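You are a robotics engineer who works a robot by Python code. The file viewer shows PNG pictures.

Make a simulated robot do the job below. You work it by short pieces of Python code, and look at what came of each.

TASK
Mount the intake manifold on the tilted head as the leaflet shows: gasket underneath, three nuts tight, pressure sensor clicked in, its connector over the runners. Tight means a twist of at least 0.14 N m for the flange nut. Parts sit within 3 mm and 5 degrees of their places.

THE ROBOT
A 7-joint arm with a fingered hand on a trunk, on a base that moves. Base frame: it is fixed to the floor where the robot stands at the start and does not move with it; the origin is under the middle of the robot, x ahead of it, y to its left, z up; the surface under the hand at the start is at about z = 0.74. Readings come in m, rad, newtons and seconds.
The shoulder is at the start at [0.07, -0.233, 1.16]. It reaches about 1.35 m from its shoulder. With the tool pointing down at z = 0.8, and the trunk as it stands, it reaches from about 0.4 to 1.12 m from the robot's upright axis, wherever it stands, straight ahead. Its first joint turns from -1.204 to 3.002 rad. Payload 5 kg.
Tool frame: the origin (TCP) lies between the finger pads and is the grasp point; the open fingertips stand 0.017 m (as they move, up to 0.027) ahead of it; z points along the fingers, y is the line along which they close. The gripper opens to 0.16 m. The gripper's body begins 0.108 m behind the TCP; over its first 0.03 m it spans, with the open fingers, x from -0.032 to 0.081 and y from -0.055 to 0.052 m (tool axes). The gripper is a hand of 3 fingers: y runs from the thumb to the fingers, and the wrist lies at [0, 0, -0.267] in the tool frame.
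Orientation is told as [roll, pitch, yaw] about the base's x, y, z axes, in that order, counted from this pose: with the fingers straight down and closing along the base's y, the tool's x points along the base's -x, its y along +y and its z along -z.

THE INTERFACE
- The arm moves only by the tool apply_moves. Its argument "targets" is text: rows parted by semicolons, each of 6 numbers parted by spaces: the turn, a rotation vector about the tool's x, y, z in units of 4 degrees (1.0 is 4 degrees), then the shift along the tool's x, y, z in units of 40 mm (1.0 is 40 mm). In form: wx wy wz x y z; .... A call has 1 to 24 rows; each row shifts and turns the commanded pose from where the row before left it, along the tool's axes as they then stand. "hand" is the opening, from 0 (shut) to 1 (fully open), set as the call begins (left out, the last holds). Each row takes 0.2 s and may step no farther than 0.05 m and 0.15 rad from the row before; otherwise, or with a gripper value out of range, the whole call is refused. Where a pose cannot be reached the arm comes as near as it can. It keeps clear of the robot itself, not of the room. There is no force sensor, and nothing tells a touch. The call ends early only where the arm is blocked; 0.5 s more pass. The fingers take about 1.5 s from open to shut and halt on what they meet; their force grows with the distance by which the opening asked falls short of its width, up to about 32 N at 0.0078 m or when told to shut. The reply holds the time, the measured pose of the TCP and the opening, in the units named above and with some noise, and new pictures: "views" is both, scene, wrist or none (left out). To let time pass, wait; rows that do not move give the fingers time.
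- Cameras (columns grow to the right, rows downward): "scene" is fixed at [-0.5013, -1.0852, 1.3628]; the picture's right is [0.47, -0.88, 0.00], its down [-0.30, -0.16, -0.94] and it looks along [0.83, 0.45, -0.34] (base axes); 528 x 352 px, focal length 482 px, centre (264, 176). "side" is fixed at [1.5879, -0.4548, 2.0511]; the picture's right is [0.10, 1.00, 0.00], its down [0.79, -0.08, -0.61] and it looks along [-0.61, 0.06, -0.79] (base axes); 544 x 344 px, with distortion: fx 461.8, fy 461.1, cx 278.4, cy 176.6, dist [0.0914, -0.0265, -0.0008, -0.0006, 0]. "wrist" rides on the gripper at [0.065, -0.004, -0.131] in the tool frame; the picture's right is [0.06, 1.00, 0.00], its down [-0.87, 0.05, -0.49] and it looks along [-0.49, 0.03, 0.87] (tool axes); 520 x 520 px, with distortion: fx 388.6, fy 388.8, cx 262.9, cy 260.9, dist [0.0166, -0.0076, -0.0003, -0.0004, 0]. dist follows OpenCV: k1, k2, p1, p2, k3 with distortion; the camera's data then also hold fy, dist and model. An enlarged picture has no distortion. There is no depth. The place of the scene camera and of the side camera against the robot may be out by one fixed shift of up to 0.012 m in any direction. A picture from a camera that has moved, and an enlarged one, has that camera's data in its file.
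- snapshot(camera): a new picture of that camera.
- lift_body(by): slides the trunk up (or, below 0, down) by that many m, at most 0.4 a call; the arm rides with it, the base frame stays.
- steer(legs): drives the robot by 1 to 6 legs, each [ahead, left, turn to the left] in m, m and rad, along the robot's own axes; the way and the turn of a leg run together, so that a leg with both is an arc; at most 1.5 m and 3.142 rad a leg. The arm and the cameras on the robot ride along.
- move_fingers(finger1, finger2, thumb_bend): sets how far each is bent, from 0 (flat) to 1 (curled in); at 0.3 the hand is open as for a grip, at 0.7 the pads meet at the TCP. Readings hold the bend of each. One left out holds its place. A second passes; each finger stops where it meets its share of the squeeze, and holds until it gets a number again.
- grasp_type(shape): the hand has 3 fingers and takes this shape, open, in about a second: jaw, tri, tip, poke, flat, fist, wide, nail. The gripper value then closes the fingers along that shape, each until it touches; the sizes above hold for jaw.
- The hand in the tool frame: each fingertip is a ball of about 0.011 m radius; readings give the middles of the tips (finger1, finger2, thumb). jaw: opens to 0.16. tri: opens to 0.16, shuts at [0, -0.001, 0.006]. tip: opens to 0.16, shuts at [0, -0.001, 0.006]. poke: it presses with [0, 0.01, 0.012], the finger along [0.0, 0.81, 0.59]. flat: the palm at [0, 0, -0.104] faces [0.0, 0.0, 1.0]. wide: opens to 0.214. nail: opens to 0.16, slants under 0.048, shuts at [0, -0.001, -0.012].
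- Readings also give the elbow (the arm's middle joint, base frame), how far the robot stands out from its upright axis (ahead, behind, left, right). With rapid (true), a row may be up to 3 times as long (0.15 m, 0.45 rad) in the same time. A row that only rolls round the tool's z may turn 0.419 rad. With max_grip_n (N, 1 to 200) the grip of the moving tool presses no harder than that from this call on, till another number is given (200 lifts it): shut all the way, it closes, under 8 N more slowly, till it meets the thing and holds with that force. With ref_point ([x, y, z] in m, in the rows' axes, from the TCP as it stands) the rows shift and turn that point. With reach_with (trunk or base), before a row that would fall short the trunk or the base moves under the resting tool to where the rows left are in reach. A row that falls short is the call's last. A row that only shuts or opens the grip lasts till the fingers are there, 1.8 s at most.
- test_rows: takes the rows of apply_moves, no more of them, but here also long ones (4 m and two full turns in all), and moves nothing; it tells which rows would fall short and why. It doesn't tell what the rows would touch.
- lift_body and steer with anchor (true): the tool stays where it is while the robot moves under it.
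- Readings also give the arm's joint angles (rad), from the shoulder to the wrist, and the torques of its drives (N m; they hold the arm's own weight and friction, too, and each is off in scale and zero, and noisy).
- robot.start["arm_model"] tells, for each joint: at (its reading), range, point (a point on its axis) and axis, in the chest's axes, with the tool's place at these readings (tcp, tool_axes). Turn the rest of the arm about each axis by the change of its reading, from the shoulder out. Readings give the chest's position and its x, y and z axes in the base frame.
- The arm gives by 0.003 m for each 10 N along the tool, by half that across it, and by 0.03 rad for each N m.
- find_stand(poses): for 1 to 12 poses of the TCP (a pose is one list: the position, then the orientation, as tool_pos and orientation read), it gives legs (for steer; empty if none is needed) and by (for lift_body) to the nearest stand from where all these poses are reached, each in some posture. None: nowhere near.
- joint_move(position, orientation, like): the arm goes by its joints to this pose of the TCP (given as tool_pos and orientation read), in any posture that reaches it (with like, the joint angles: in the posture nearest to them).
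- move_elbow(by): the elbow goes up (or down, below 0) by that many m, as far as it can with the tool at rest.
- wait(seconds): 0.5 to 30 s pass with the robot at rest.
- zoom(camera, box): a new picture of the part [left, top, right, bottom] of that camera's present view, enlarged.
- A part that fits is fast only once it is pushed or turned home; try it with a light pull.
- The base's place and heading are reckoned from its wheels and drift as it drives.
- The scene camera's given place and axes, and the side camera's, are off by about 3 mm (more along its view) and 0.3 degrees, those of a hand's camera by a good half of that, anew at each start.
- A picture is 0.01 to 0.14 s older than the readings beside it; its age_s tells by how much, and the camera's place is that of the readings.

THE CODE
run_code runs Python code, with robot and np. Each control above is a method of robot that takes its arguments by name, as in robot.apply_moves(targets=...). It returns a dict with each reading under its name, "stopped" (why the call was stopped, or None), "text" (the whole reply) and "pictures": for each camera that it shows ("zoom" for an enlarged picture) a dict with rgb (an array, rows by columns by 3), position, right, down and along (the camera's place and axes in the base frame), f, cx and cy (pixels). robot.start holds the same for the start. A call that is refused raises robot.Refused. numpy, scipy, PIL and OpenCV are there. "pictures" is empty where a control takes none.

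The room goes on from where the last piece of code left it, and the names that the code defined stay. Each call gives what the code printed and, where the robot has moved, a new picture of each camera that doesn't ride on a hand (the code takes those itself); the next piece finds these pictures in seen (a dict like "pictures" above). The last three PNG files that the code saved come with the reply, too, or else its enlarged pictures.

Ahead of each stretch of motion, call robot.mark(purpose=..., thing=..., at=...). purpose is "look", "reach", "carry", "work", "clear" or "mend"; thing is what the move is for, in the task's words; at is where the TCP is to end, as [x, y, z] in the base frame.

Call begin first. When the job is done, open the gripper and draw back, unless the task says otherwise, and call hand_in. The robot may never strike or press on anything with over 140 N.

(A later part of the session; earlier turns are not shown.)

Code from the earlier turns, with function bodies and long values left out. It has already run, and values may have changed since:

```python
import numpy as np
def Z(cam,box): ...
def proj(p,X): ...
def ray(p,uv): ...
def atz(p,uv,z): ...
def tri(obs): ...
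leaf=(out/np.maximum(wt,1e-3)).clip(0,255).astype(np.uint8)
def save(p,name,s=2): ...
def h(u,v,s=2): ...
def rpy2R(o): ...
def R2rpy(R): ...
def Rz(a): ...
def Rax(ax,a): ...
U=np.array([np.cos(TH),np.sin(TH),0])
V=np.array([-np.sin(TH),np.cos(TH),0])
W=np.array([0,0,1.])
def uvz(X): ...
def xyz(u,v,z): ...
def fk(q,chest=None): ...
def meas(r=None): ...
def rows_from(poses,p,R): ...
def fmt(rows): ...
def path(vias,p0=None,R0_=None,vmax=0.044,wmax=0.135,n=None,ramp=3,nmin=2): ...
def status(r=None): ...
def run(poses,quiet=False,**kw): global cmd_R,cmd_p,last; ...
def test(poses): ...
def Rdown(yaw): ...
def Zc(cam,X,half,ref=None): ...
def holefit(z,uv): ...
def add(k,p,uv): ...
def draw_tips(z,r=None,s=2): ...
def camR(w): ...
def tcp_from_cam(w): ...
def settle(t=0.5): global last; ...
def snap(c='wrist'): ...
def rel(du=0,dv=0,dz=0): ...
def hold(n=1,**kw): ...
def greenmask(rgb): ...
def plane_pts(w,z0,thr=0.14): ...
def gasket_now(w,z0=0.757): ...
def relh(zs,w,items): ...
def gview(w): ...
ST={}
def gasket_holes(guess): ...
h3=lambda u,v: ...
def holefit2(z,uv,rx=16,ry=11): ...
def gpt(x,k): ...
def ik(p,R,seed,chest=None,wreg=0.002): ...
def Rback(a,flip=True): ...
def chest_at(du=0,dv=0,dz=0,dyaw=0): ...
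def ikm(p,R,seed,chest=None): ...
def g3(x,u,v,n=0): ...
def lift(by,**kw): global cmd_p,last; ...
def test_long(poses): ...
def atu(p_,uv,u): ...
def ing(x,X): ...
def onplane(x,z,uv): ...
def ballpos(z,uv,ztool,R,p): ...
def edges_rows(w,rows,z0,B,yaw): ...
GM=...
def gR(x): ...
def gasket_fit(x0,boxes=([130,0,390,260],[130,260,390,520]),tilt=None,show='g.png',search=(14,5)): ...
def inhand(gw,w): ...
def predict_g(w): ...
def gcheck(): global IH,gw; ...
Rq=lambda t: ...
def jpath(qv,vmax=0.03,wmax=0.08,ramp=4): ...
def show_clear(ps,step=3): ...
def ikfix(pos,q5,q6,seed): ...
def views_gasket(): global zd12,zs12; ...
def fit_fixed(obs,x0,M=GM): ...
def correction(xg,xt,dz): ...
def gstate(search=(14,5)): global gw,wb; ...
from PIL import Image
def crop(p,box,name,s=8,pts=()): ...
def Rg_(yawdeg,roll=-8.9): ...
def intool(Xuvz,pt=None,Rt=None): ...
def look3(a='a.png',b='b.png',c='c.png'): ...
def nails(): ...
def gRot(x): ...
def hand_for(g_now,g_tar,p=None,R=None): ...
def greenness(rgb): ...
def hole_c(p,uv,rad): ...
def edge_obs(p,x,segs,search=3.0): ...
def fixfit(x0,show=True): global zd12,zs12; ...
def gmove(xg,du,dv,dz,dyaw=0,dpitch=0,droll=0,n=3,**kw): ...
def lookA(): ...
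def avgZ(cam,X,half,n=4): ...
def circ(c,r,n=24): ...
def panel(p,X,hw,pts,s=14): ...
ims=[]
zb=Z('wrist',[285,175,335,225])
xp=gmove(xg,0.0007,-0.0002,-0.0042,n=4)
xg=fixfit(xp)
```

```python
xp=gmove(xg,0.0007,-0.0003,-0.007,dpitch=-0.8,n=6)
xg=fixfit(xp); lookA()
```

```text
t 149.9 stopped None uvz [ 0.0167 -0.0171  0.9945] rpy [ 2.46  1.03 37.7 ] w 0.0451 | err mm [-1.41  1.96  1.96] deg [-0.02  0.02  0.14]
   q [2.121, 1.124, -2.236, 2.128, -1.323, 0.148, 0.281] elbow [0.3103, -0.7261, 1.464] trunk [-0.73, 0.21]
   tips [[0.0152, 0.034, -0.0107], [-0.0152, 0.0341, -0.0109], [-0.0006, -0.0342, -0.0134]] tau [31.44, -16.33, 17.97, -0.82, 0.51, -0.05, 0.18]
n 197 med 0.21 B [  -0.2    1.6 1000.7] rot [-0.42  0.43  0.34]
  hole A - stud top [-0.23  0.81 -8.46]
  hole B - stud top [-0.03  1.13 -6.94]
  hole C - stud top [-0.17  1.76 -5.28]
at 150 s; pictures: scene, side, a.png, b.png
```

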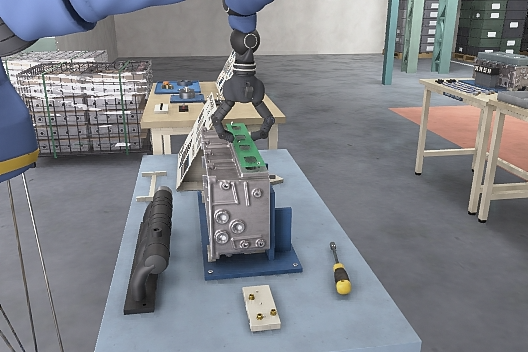

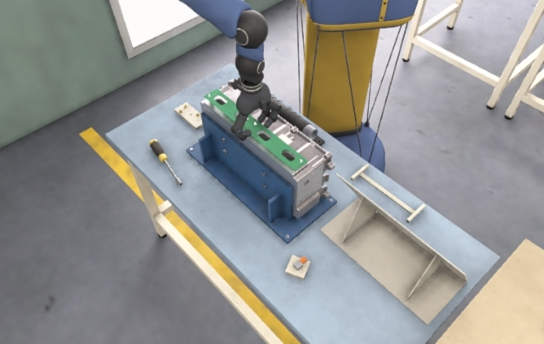

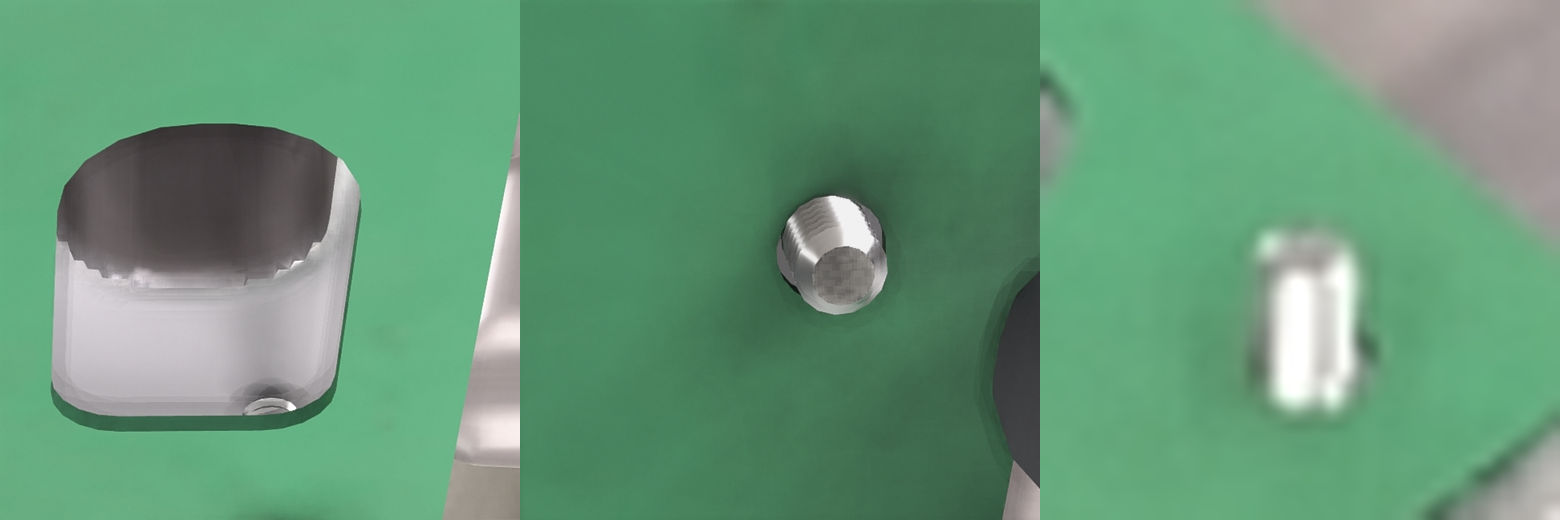

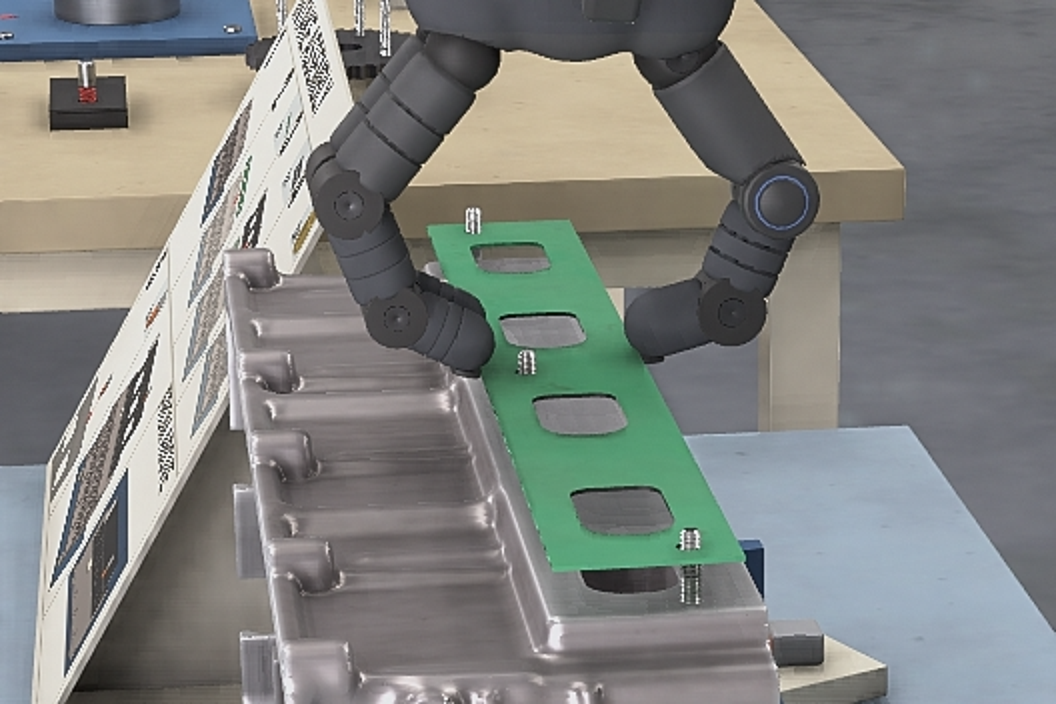

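```python
xp=xg.copy(); xp[0]-=0.0005; xp[1]-=0.0004; xp[2]-=0.0108; xp[4]-=np.radians(0.35)
pn,Rn=hand_for(xg,xp)
r=run(path([(pn,Rn)],n=6))
robot.mark(purpose='clear', thing='gasket', at=list(map(float,pn+W*0.04)))
r=run([(pn+W*0.0005,Rn),(pn+W*0.002,Rn)],hand=0.056/0.16,max_grip_n=200)
r=run(path([(pn+W*0.04,Rn)],n=4))
settle(0.5)
xg=fixfit([-0.001,0.001,0.9866,0,0,0.006])
w=snap('wrist'); save(w,'c.png',2)
```

```text
t 151.9 stopped None uvz [ 0.0159 -0.0165  0.9846] rpy [ 2.46  0.92 37.7 ] w 0.0451 | err mm [-1.81  2.88  2.75] deg [-0.16  0.21  0.14]
   q [2.101, 1.124, -2.238, 2.124, -1.309, 0.134, 0.279] elbow [0.3167, -0.7283, 1.4584] trunk [-0.73, 0.21]
   tips [[0.0152, 0.034, -0.0107], [-0.0152, 0.0341, -0.0109], [-0.0006, -0.0342, -0.0134]] tau [32.94, -16.61, 17.12, -0.87, 0.76, -0.32, 0.09]
t 153.4 stopped None uvz [ 0.017  -0.0177  0.988 ] rpy [ 2.12  0.86 37.76] w 0.0554 | err mm [-0.72  1.68  4.15] deg [-0.4  -0.05  0.2 ]
   q [2.107, 1.126, -2.236, 2.124, -1.314, 0.134, 0.278] elbow [0.3136, -0.7281, 1.4607] trunk [-0.73, 0.21]
   tips [[0.0149, 0.0378, -0.0053], [-0.0148, 0.0379, -0.0059], [-0.0002, -0.0384, -0.0087]] tau [30.08, -16.87, 14.07, -3.59, -0.12, -0.61, 0.07]
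t 154.6 stopped None uvz [ 0.0187 -0.0164  1.0225] rpy [ 2.35  0.69 37.7 ] w 0.0562 | err mm [1.03 2.99 0.65] deg [-0.11 -0.05  0.14]
   q [2.175, 1.126, -2.225, 2.135, -1.358, 0.194, 0.284] elbow [0.3015, -0.7251, 1.472] trunk [-0.73, 0.21]
   tips [[0.0151, 0.0394, -0.0052], [-0.0148, 0.0379, -0.0059], [-0.0003, -0.0399, -0.0066]] tau [31.32, -19.85, 17.14, -2.19, 0.15, -0.05, 0.08]
n 182 med 0.22 B [ -0.3   0.7 987. ] rot [-0.33 -0.13  0.48]
  hole A - stud top [ -0.3    0.43 -20.13]
  hole B - stud top [ -0.11   0.24 -20.61]
  hole C - stud top [ -0.18   0.37 -20.92]
at 155 s; pictures: scene, side, a.png, b.png, c.png
```

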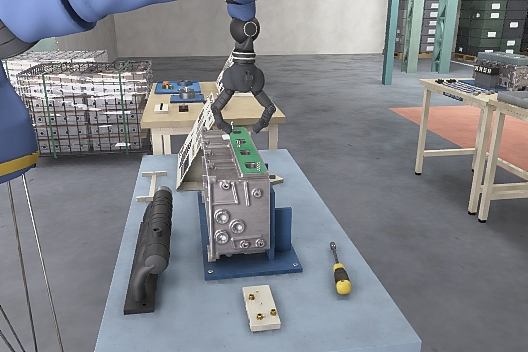

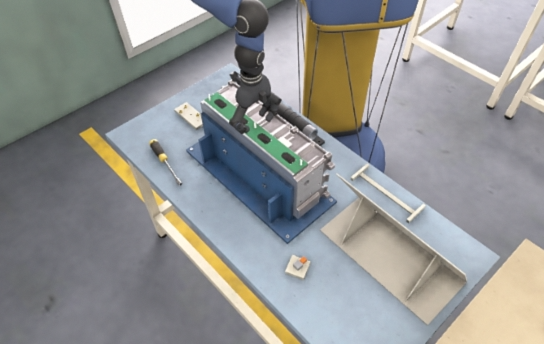

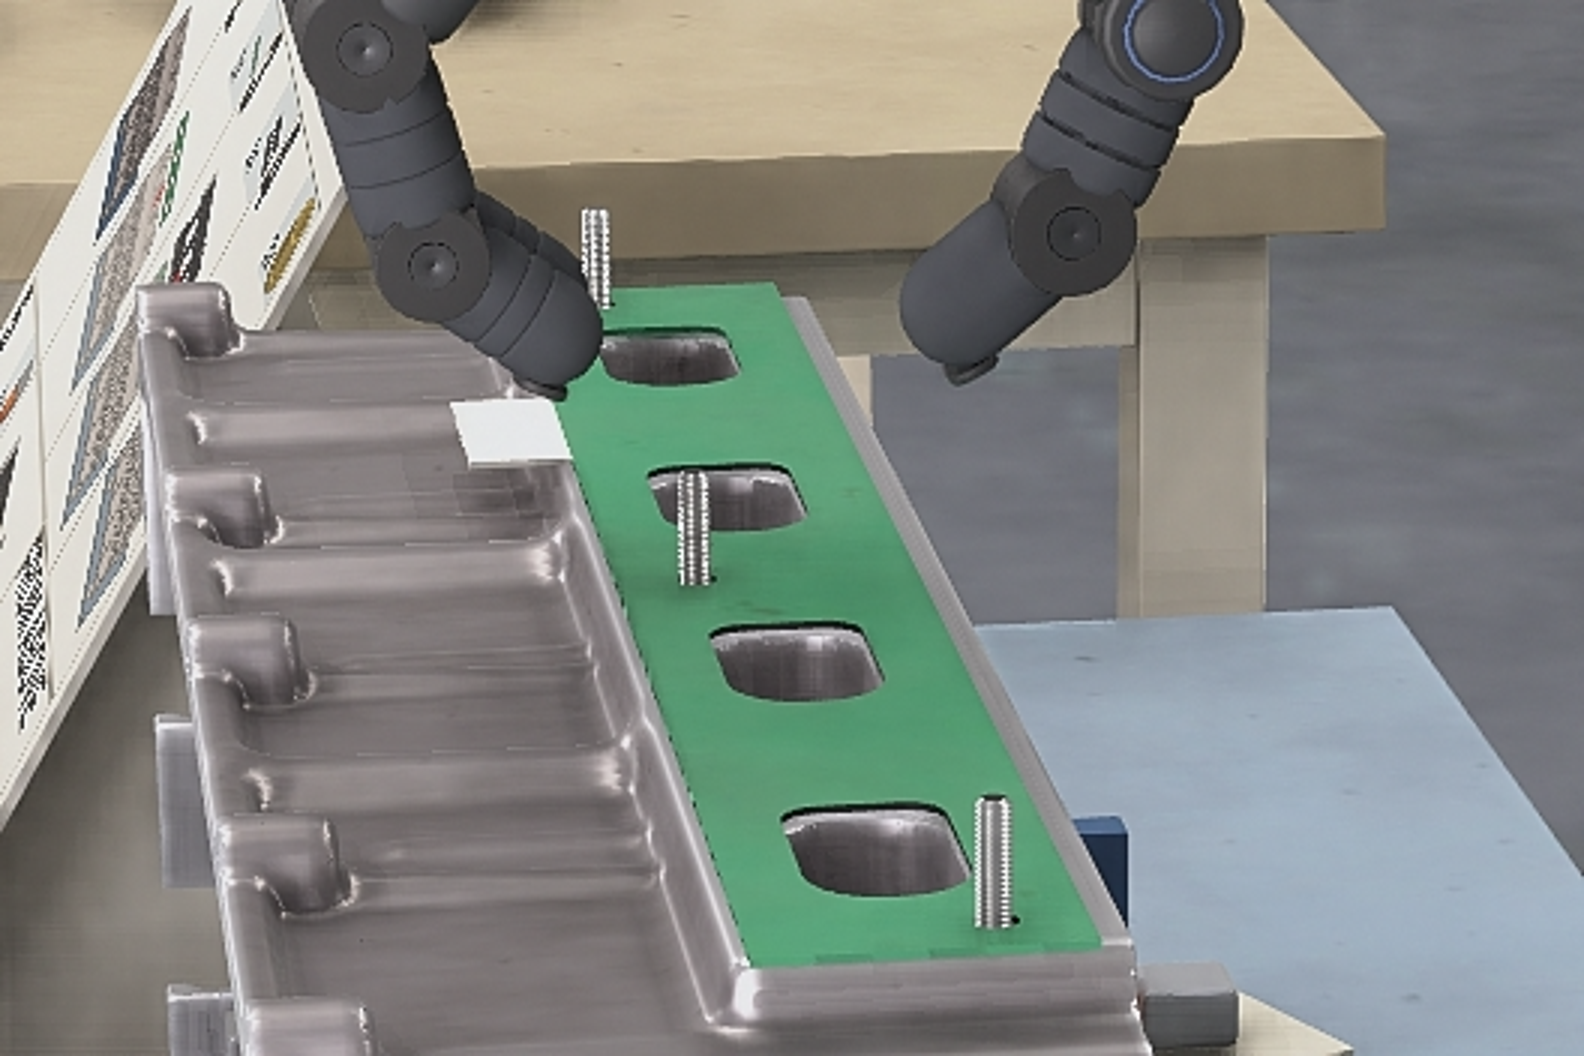

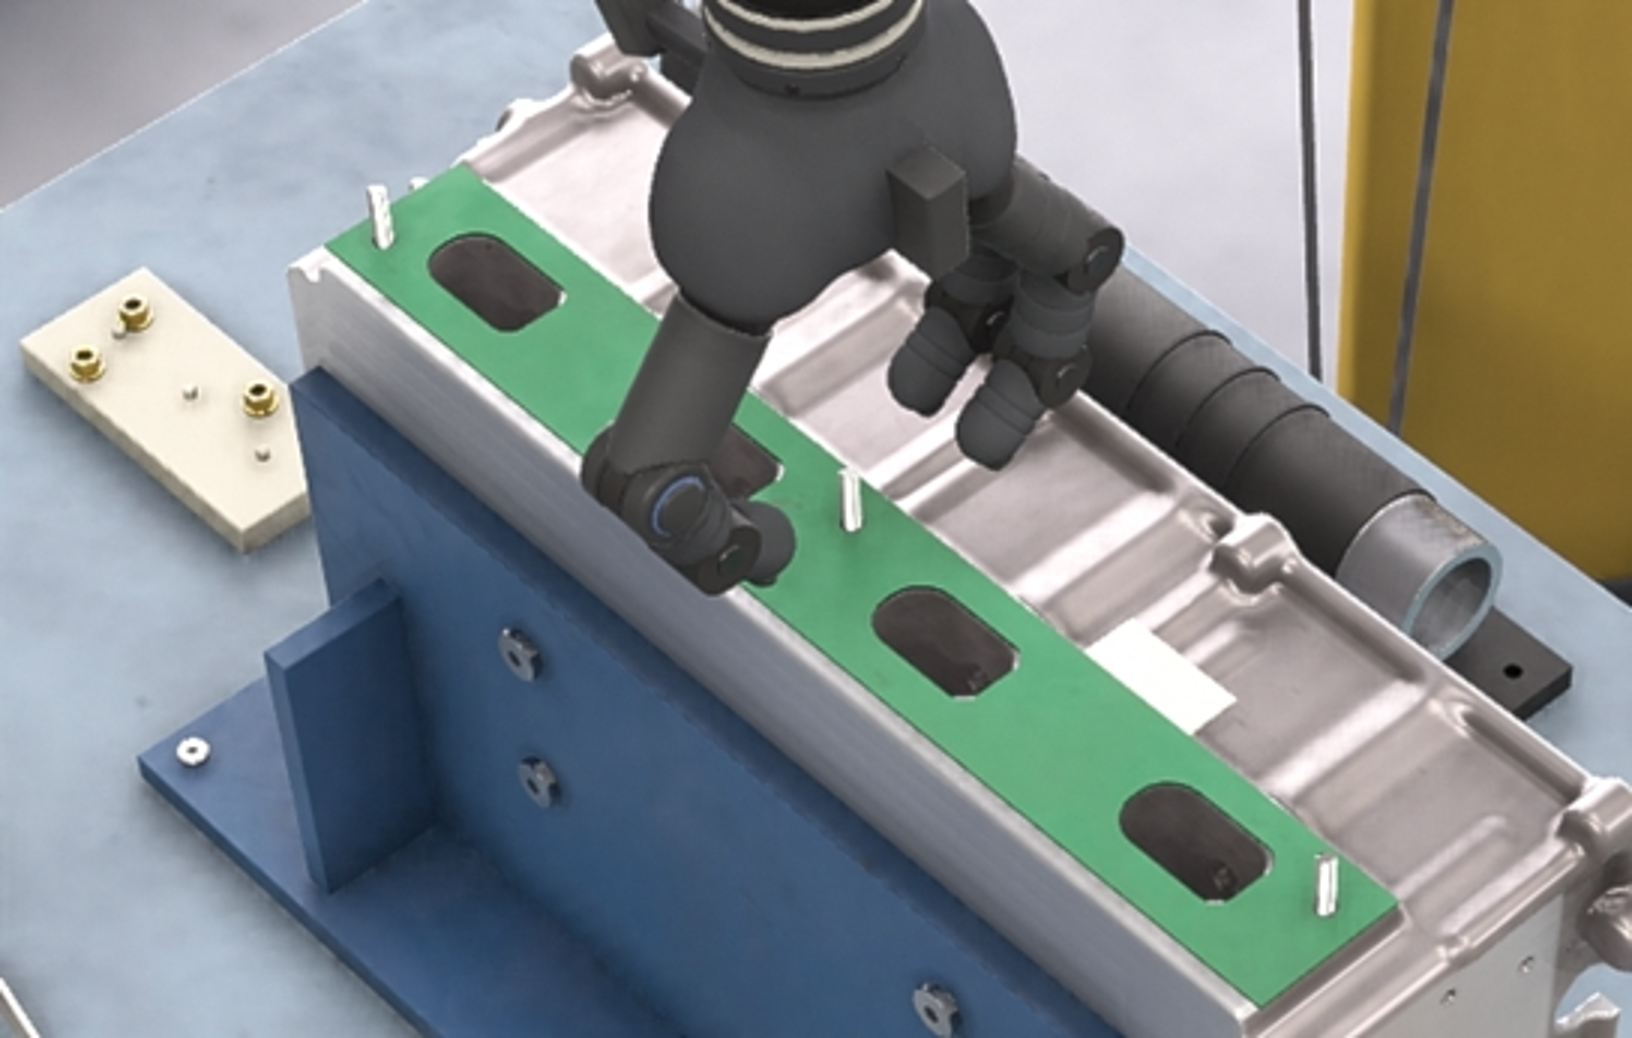

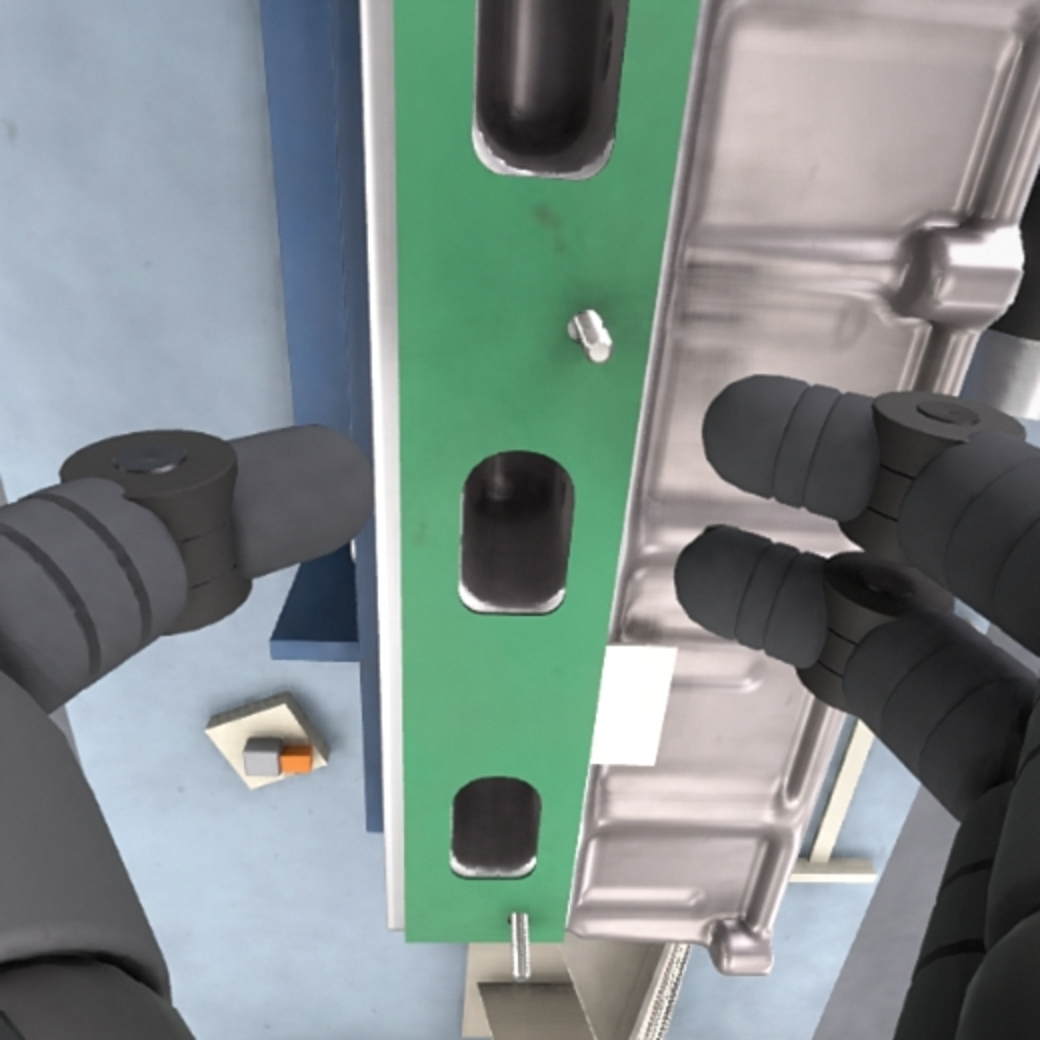

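```python
GASKET_SEATED=xg.copy()
zm=Z('scene',[100,170,220,320]); save(zm,'a.png',3)
zm2=Z('side',[215,60,375,190]); save(zm2,'b.png',3)
zl=Z('scene',[160,80,260,200]); save(zl,'c.png',2)
print(zm['rgb'].shape, zm2['rgb'].shape)
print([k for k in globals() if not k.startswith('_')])
```

```text
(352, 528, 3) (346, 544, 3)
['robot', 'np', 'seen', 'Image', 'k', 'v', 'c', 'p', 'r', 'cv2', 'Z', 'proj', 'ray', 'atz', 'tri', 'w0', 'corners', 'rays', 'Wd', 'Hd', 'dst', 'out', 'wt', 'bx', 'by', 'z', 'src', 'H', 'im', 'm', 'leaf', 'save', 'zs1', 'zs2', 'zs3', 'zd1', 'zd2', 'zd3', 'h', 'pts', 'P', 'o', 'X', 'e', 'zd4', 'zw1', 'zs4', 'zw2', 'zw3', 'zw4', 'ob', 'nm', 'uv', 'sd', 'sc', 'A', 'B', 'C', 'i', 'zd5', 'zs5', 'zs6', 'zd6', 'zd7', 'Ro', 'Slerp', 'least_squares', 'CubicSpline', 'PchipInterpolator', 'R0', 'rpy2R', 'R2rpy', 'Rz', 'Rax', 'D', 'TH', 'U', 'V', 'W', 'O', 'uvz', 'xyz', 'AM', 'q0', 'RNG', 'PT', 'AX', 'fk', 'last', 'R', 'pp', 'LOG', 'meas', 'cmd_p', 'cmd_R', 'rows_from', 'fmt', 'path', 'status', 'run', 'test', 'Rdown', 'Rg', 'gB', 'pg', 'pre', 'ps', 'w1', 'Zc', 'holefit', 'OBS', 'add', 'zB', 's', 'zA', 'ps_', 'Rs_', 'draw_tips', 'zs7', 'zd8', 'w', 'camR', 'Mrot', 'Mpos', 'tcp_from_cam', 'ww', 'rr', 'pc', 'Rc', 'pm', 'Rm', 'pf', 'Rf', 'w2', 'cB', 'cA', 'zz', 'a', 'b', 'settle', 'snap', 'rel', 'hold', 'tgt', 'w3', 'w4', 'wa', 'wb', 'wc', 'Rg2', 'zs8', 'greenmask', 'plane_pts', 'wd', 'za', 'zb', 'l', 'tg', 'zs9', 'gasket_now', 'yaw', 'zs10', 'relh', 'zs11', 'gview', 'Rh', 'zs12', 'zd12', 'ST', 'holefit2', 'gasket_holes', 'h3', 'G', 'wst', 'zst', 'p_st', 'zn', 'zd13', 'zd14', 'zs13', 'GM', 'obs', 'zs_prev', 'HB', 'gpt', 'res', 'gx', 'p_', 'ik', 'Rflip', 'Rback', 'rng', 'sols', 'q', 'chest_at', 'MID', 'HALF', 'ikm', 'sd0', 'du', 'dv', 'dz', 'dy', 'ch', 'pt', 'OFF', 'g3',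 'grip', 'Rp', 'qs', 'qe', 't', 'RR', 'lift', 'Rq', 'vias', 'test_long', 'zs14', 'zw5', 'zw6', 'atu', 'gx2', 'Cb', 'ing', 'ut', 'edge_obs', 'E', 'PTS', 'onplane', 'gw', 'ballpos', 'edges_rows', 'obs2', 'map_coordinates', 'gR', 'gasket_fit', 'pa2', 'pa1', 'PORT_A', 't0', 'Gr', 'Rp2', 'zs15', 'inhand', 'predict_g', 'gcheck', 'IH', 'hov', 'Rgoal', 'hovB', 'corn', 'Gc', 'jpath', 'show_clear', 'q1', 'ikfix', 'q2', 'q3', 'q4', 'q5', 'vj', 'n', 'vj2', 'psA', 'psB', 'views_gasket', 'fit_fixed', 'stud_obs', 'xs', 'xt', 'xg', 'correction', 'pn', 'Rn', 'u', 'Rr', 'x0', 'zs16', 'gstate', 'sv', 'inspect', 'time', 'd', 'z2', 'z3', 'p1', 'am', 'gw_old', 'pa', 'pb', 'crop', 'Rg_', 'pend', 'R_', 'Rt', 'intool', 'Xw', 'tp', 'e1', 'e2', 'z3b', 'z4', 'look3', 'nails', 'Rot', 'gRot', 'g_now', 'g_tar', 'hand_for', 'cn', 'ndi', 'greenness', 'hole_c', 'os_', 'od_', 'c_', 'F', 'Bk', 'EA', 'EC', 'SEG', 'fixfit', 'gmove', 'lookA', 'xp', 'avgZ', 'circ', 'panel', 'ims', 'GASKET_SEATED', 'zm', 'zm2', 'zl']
at 155 s; pictures: a.png, b.png, c.png
```

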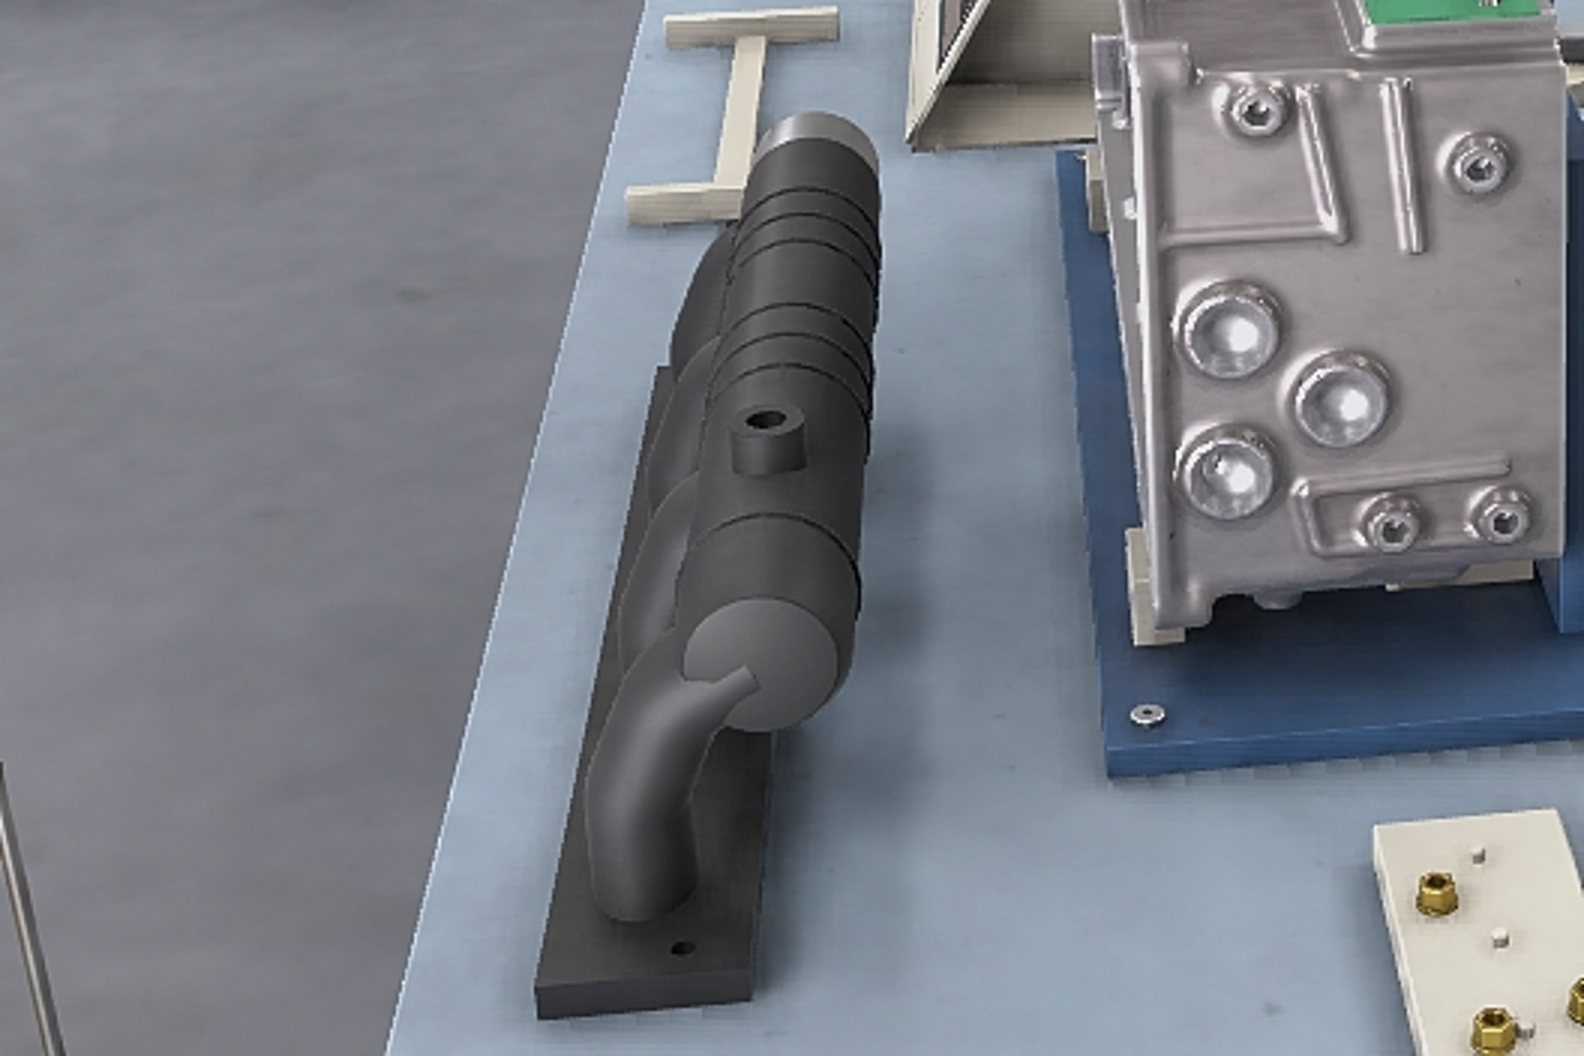

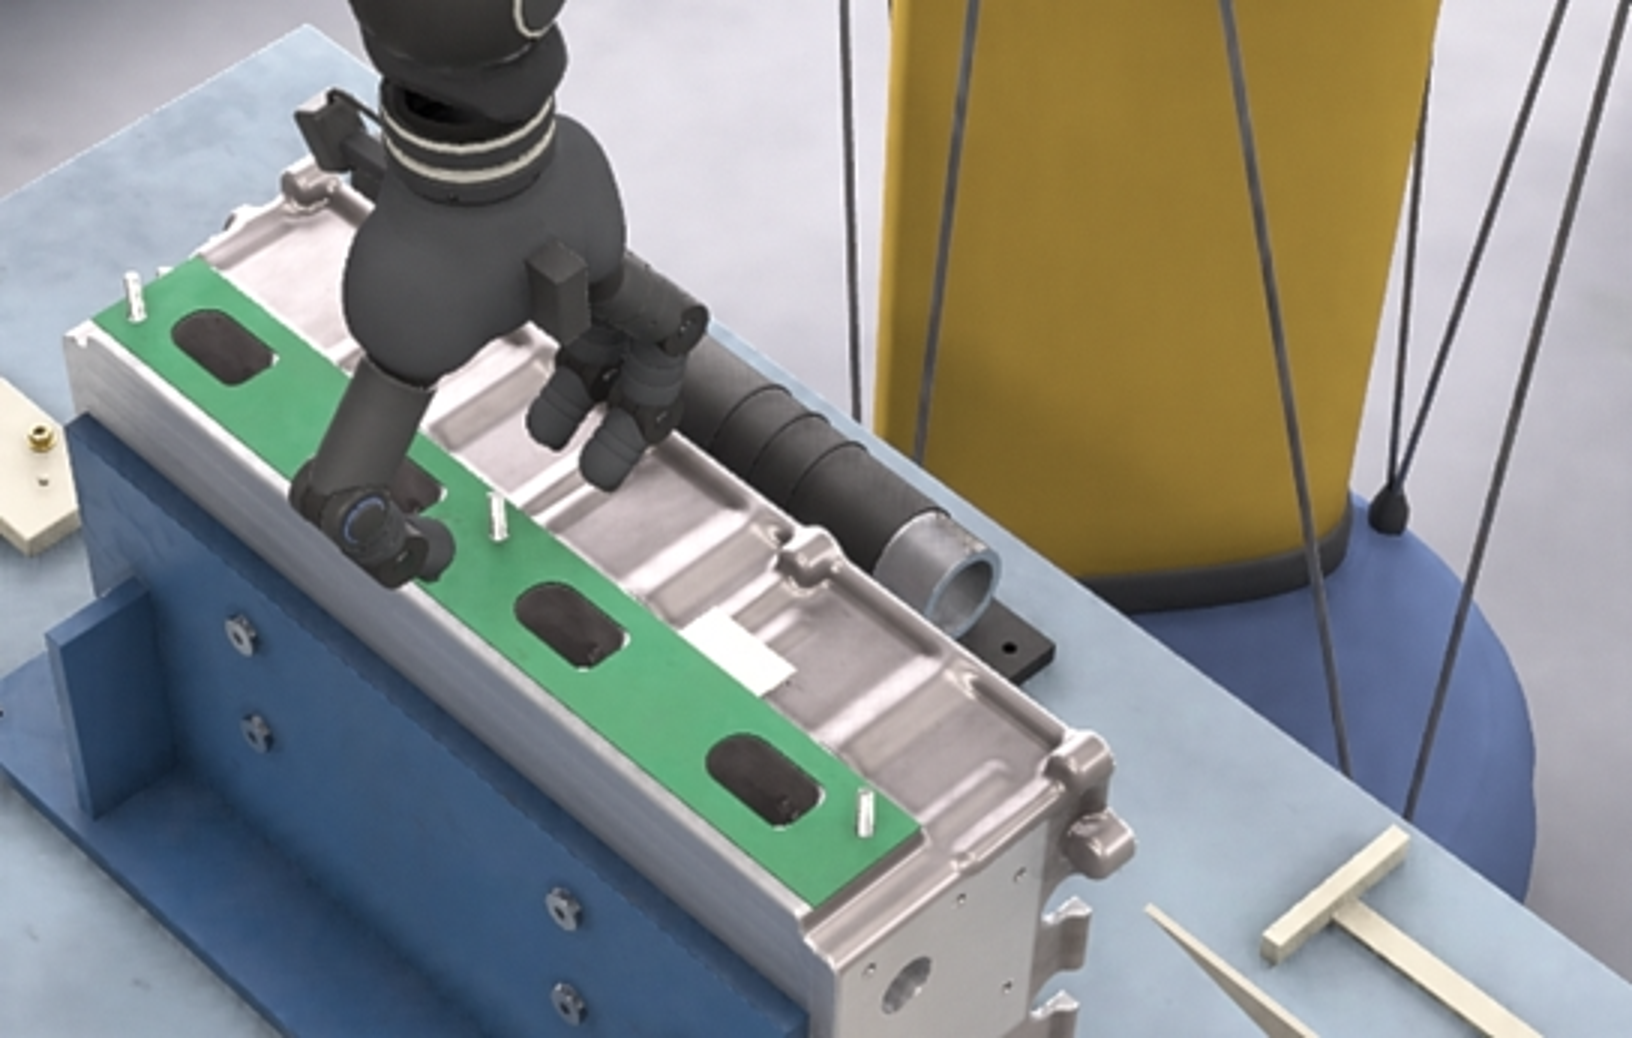

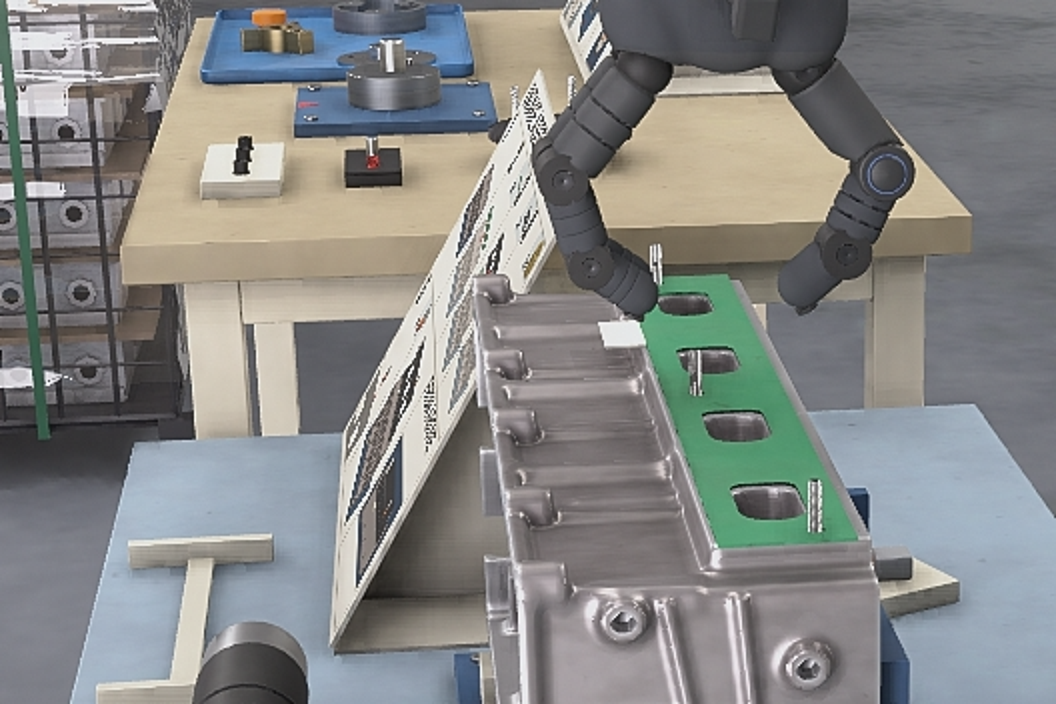

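```python
print(type(leaf), getattr(leaf,'shape',None))
try:
    L=leaf if isinstance(leaf,np.ndarray) else leaf['rgb']
    Image.fromarray(L.astype(np.uint8)).save('a.png')
except Exception as e: print(e)
p=avgZ('side',np.array([0.50,-0.75,0.76]),46,3); p['rgb']=p['rgb'].astype(np.uint8); save(p,'b.png',3); zdrv_d=p
p=avgZ('scene',np.array([0.49,-0.755,0.76]),46,3); p['rgb']=p['rgb'].astype(np.uint8); save(p,'c.png',3); zdrv_s=p
```

```text
<class 'numpy.ndarray'> (1100, 1600, 3)
at 155 s; pictures: a.png, b.png, c.png
```

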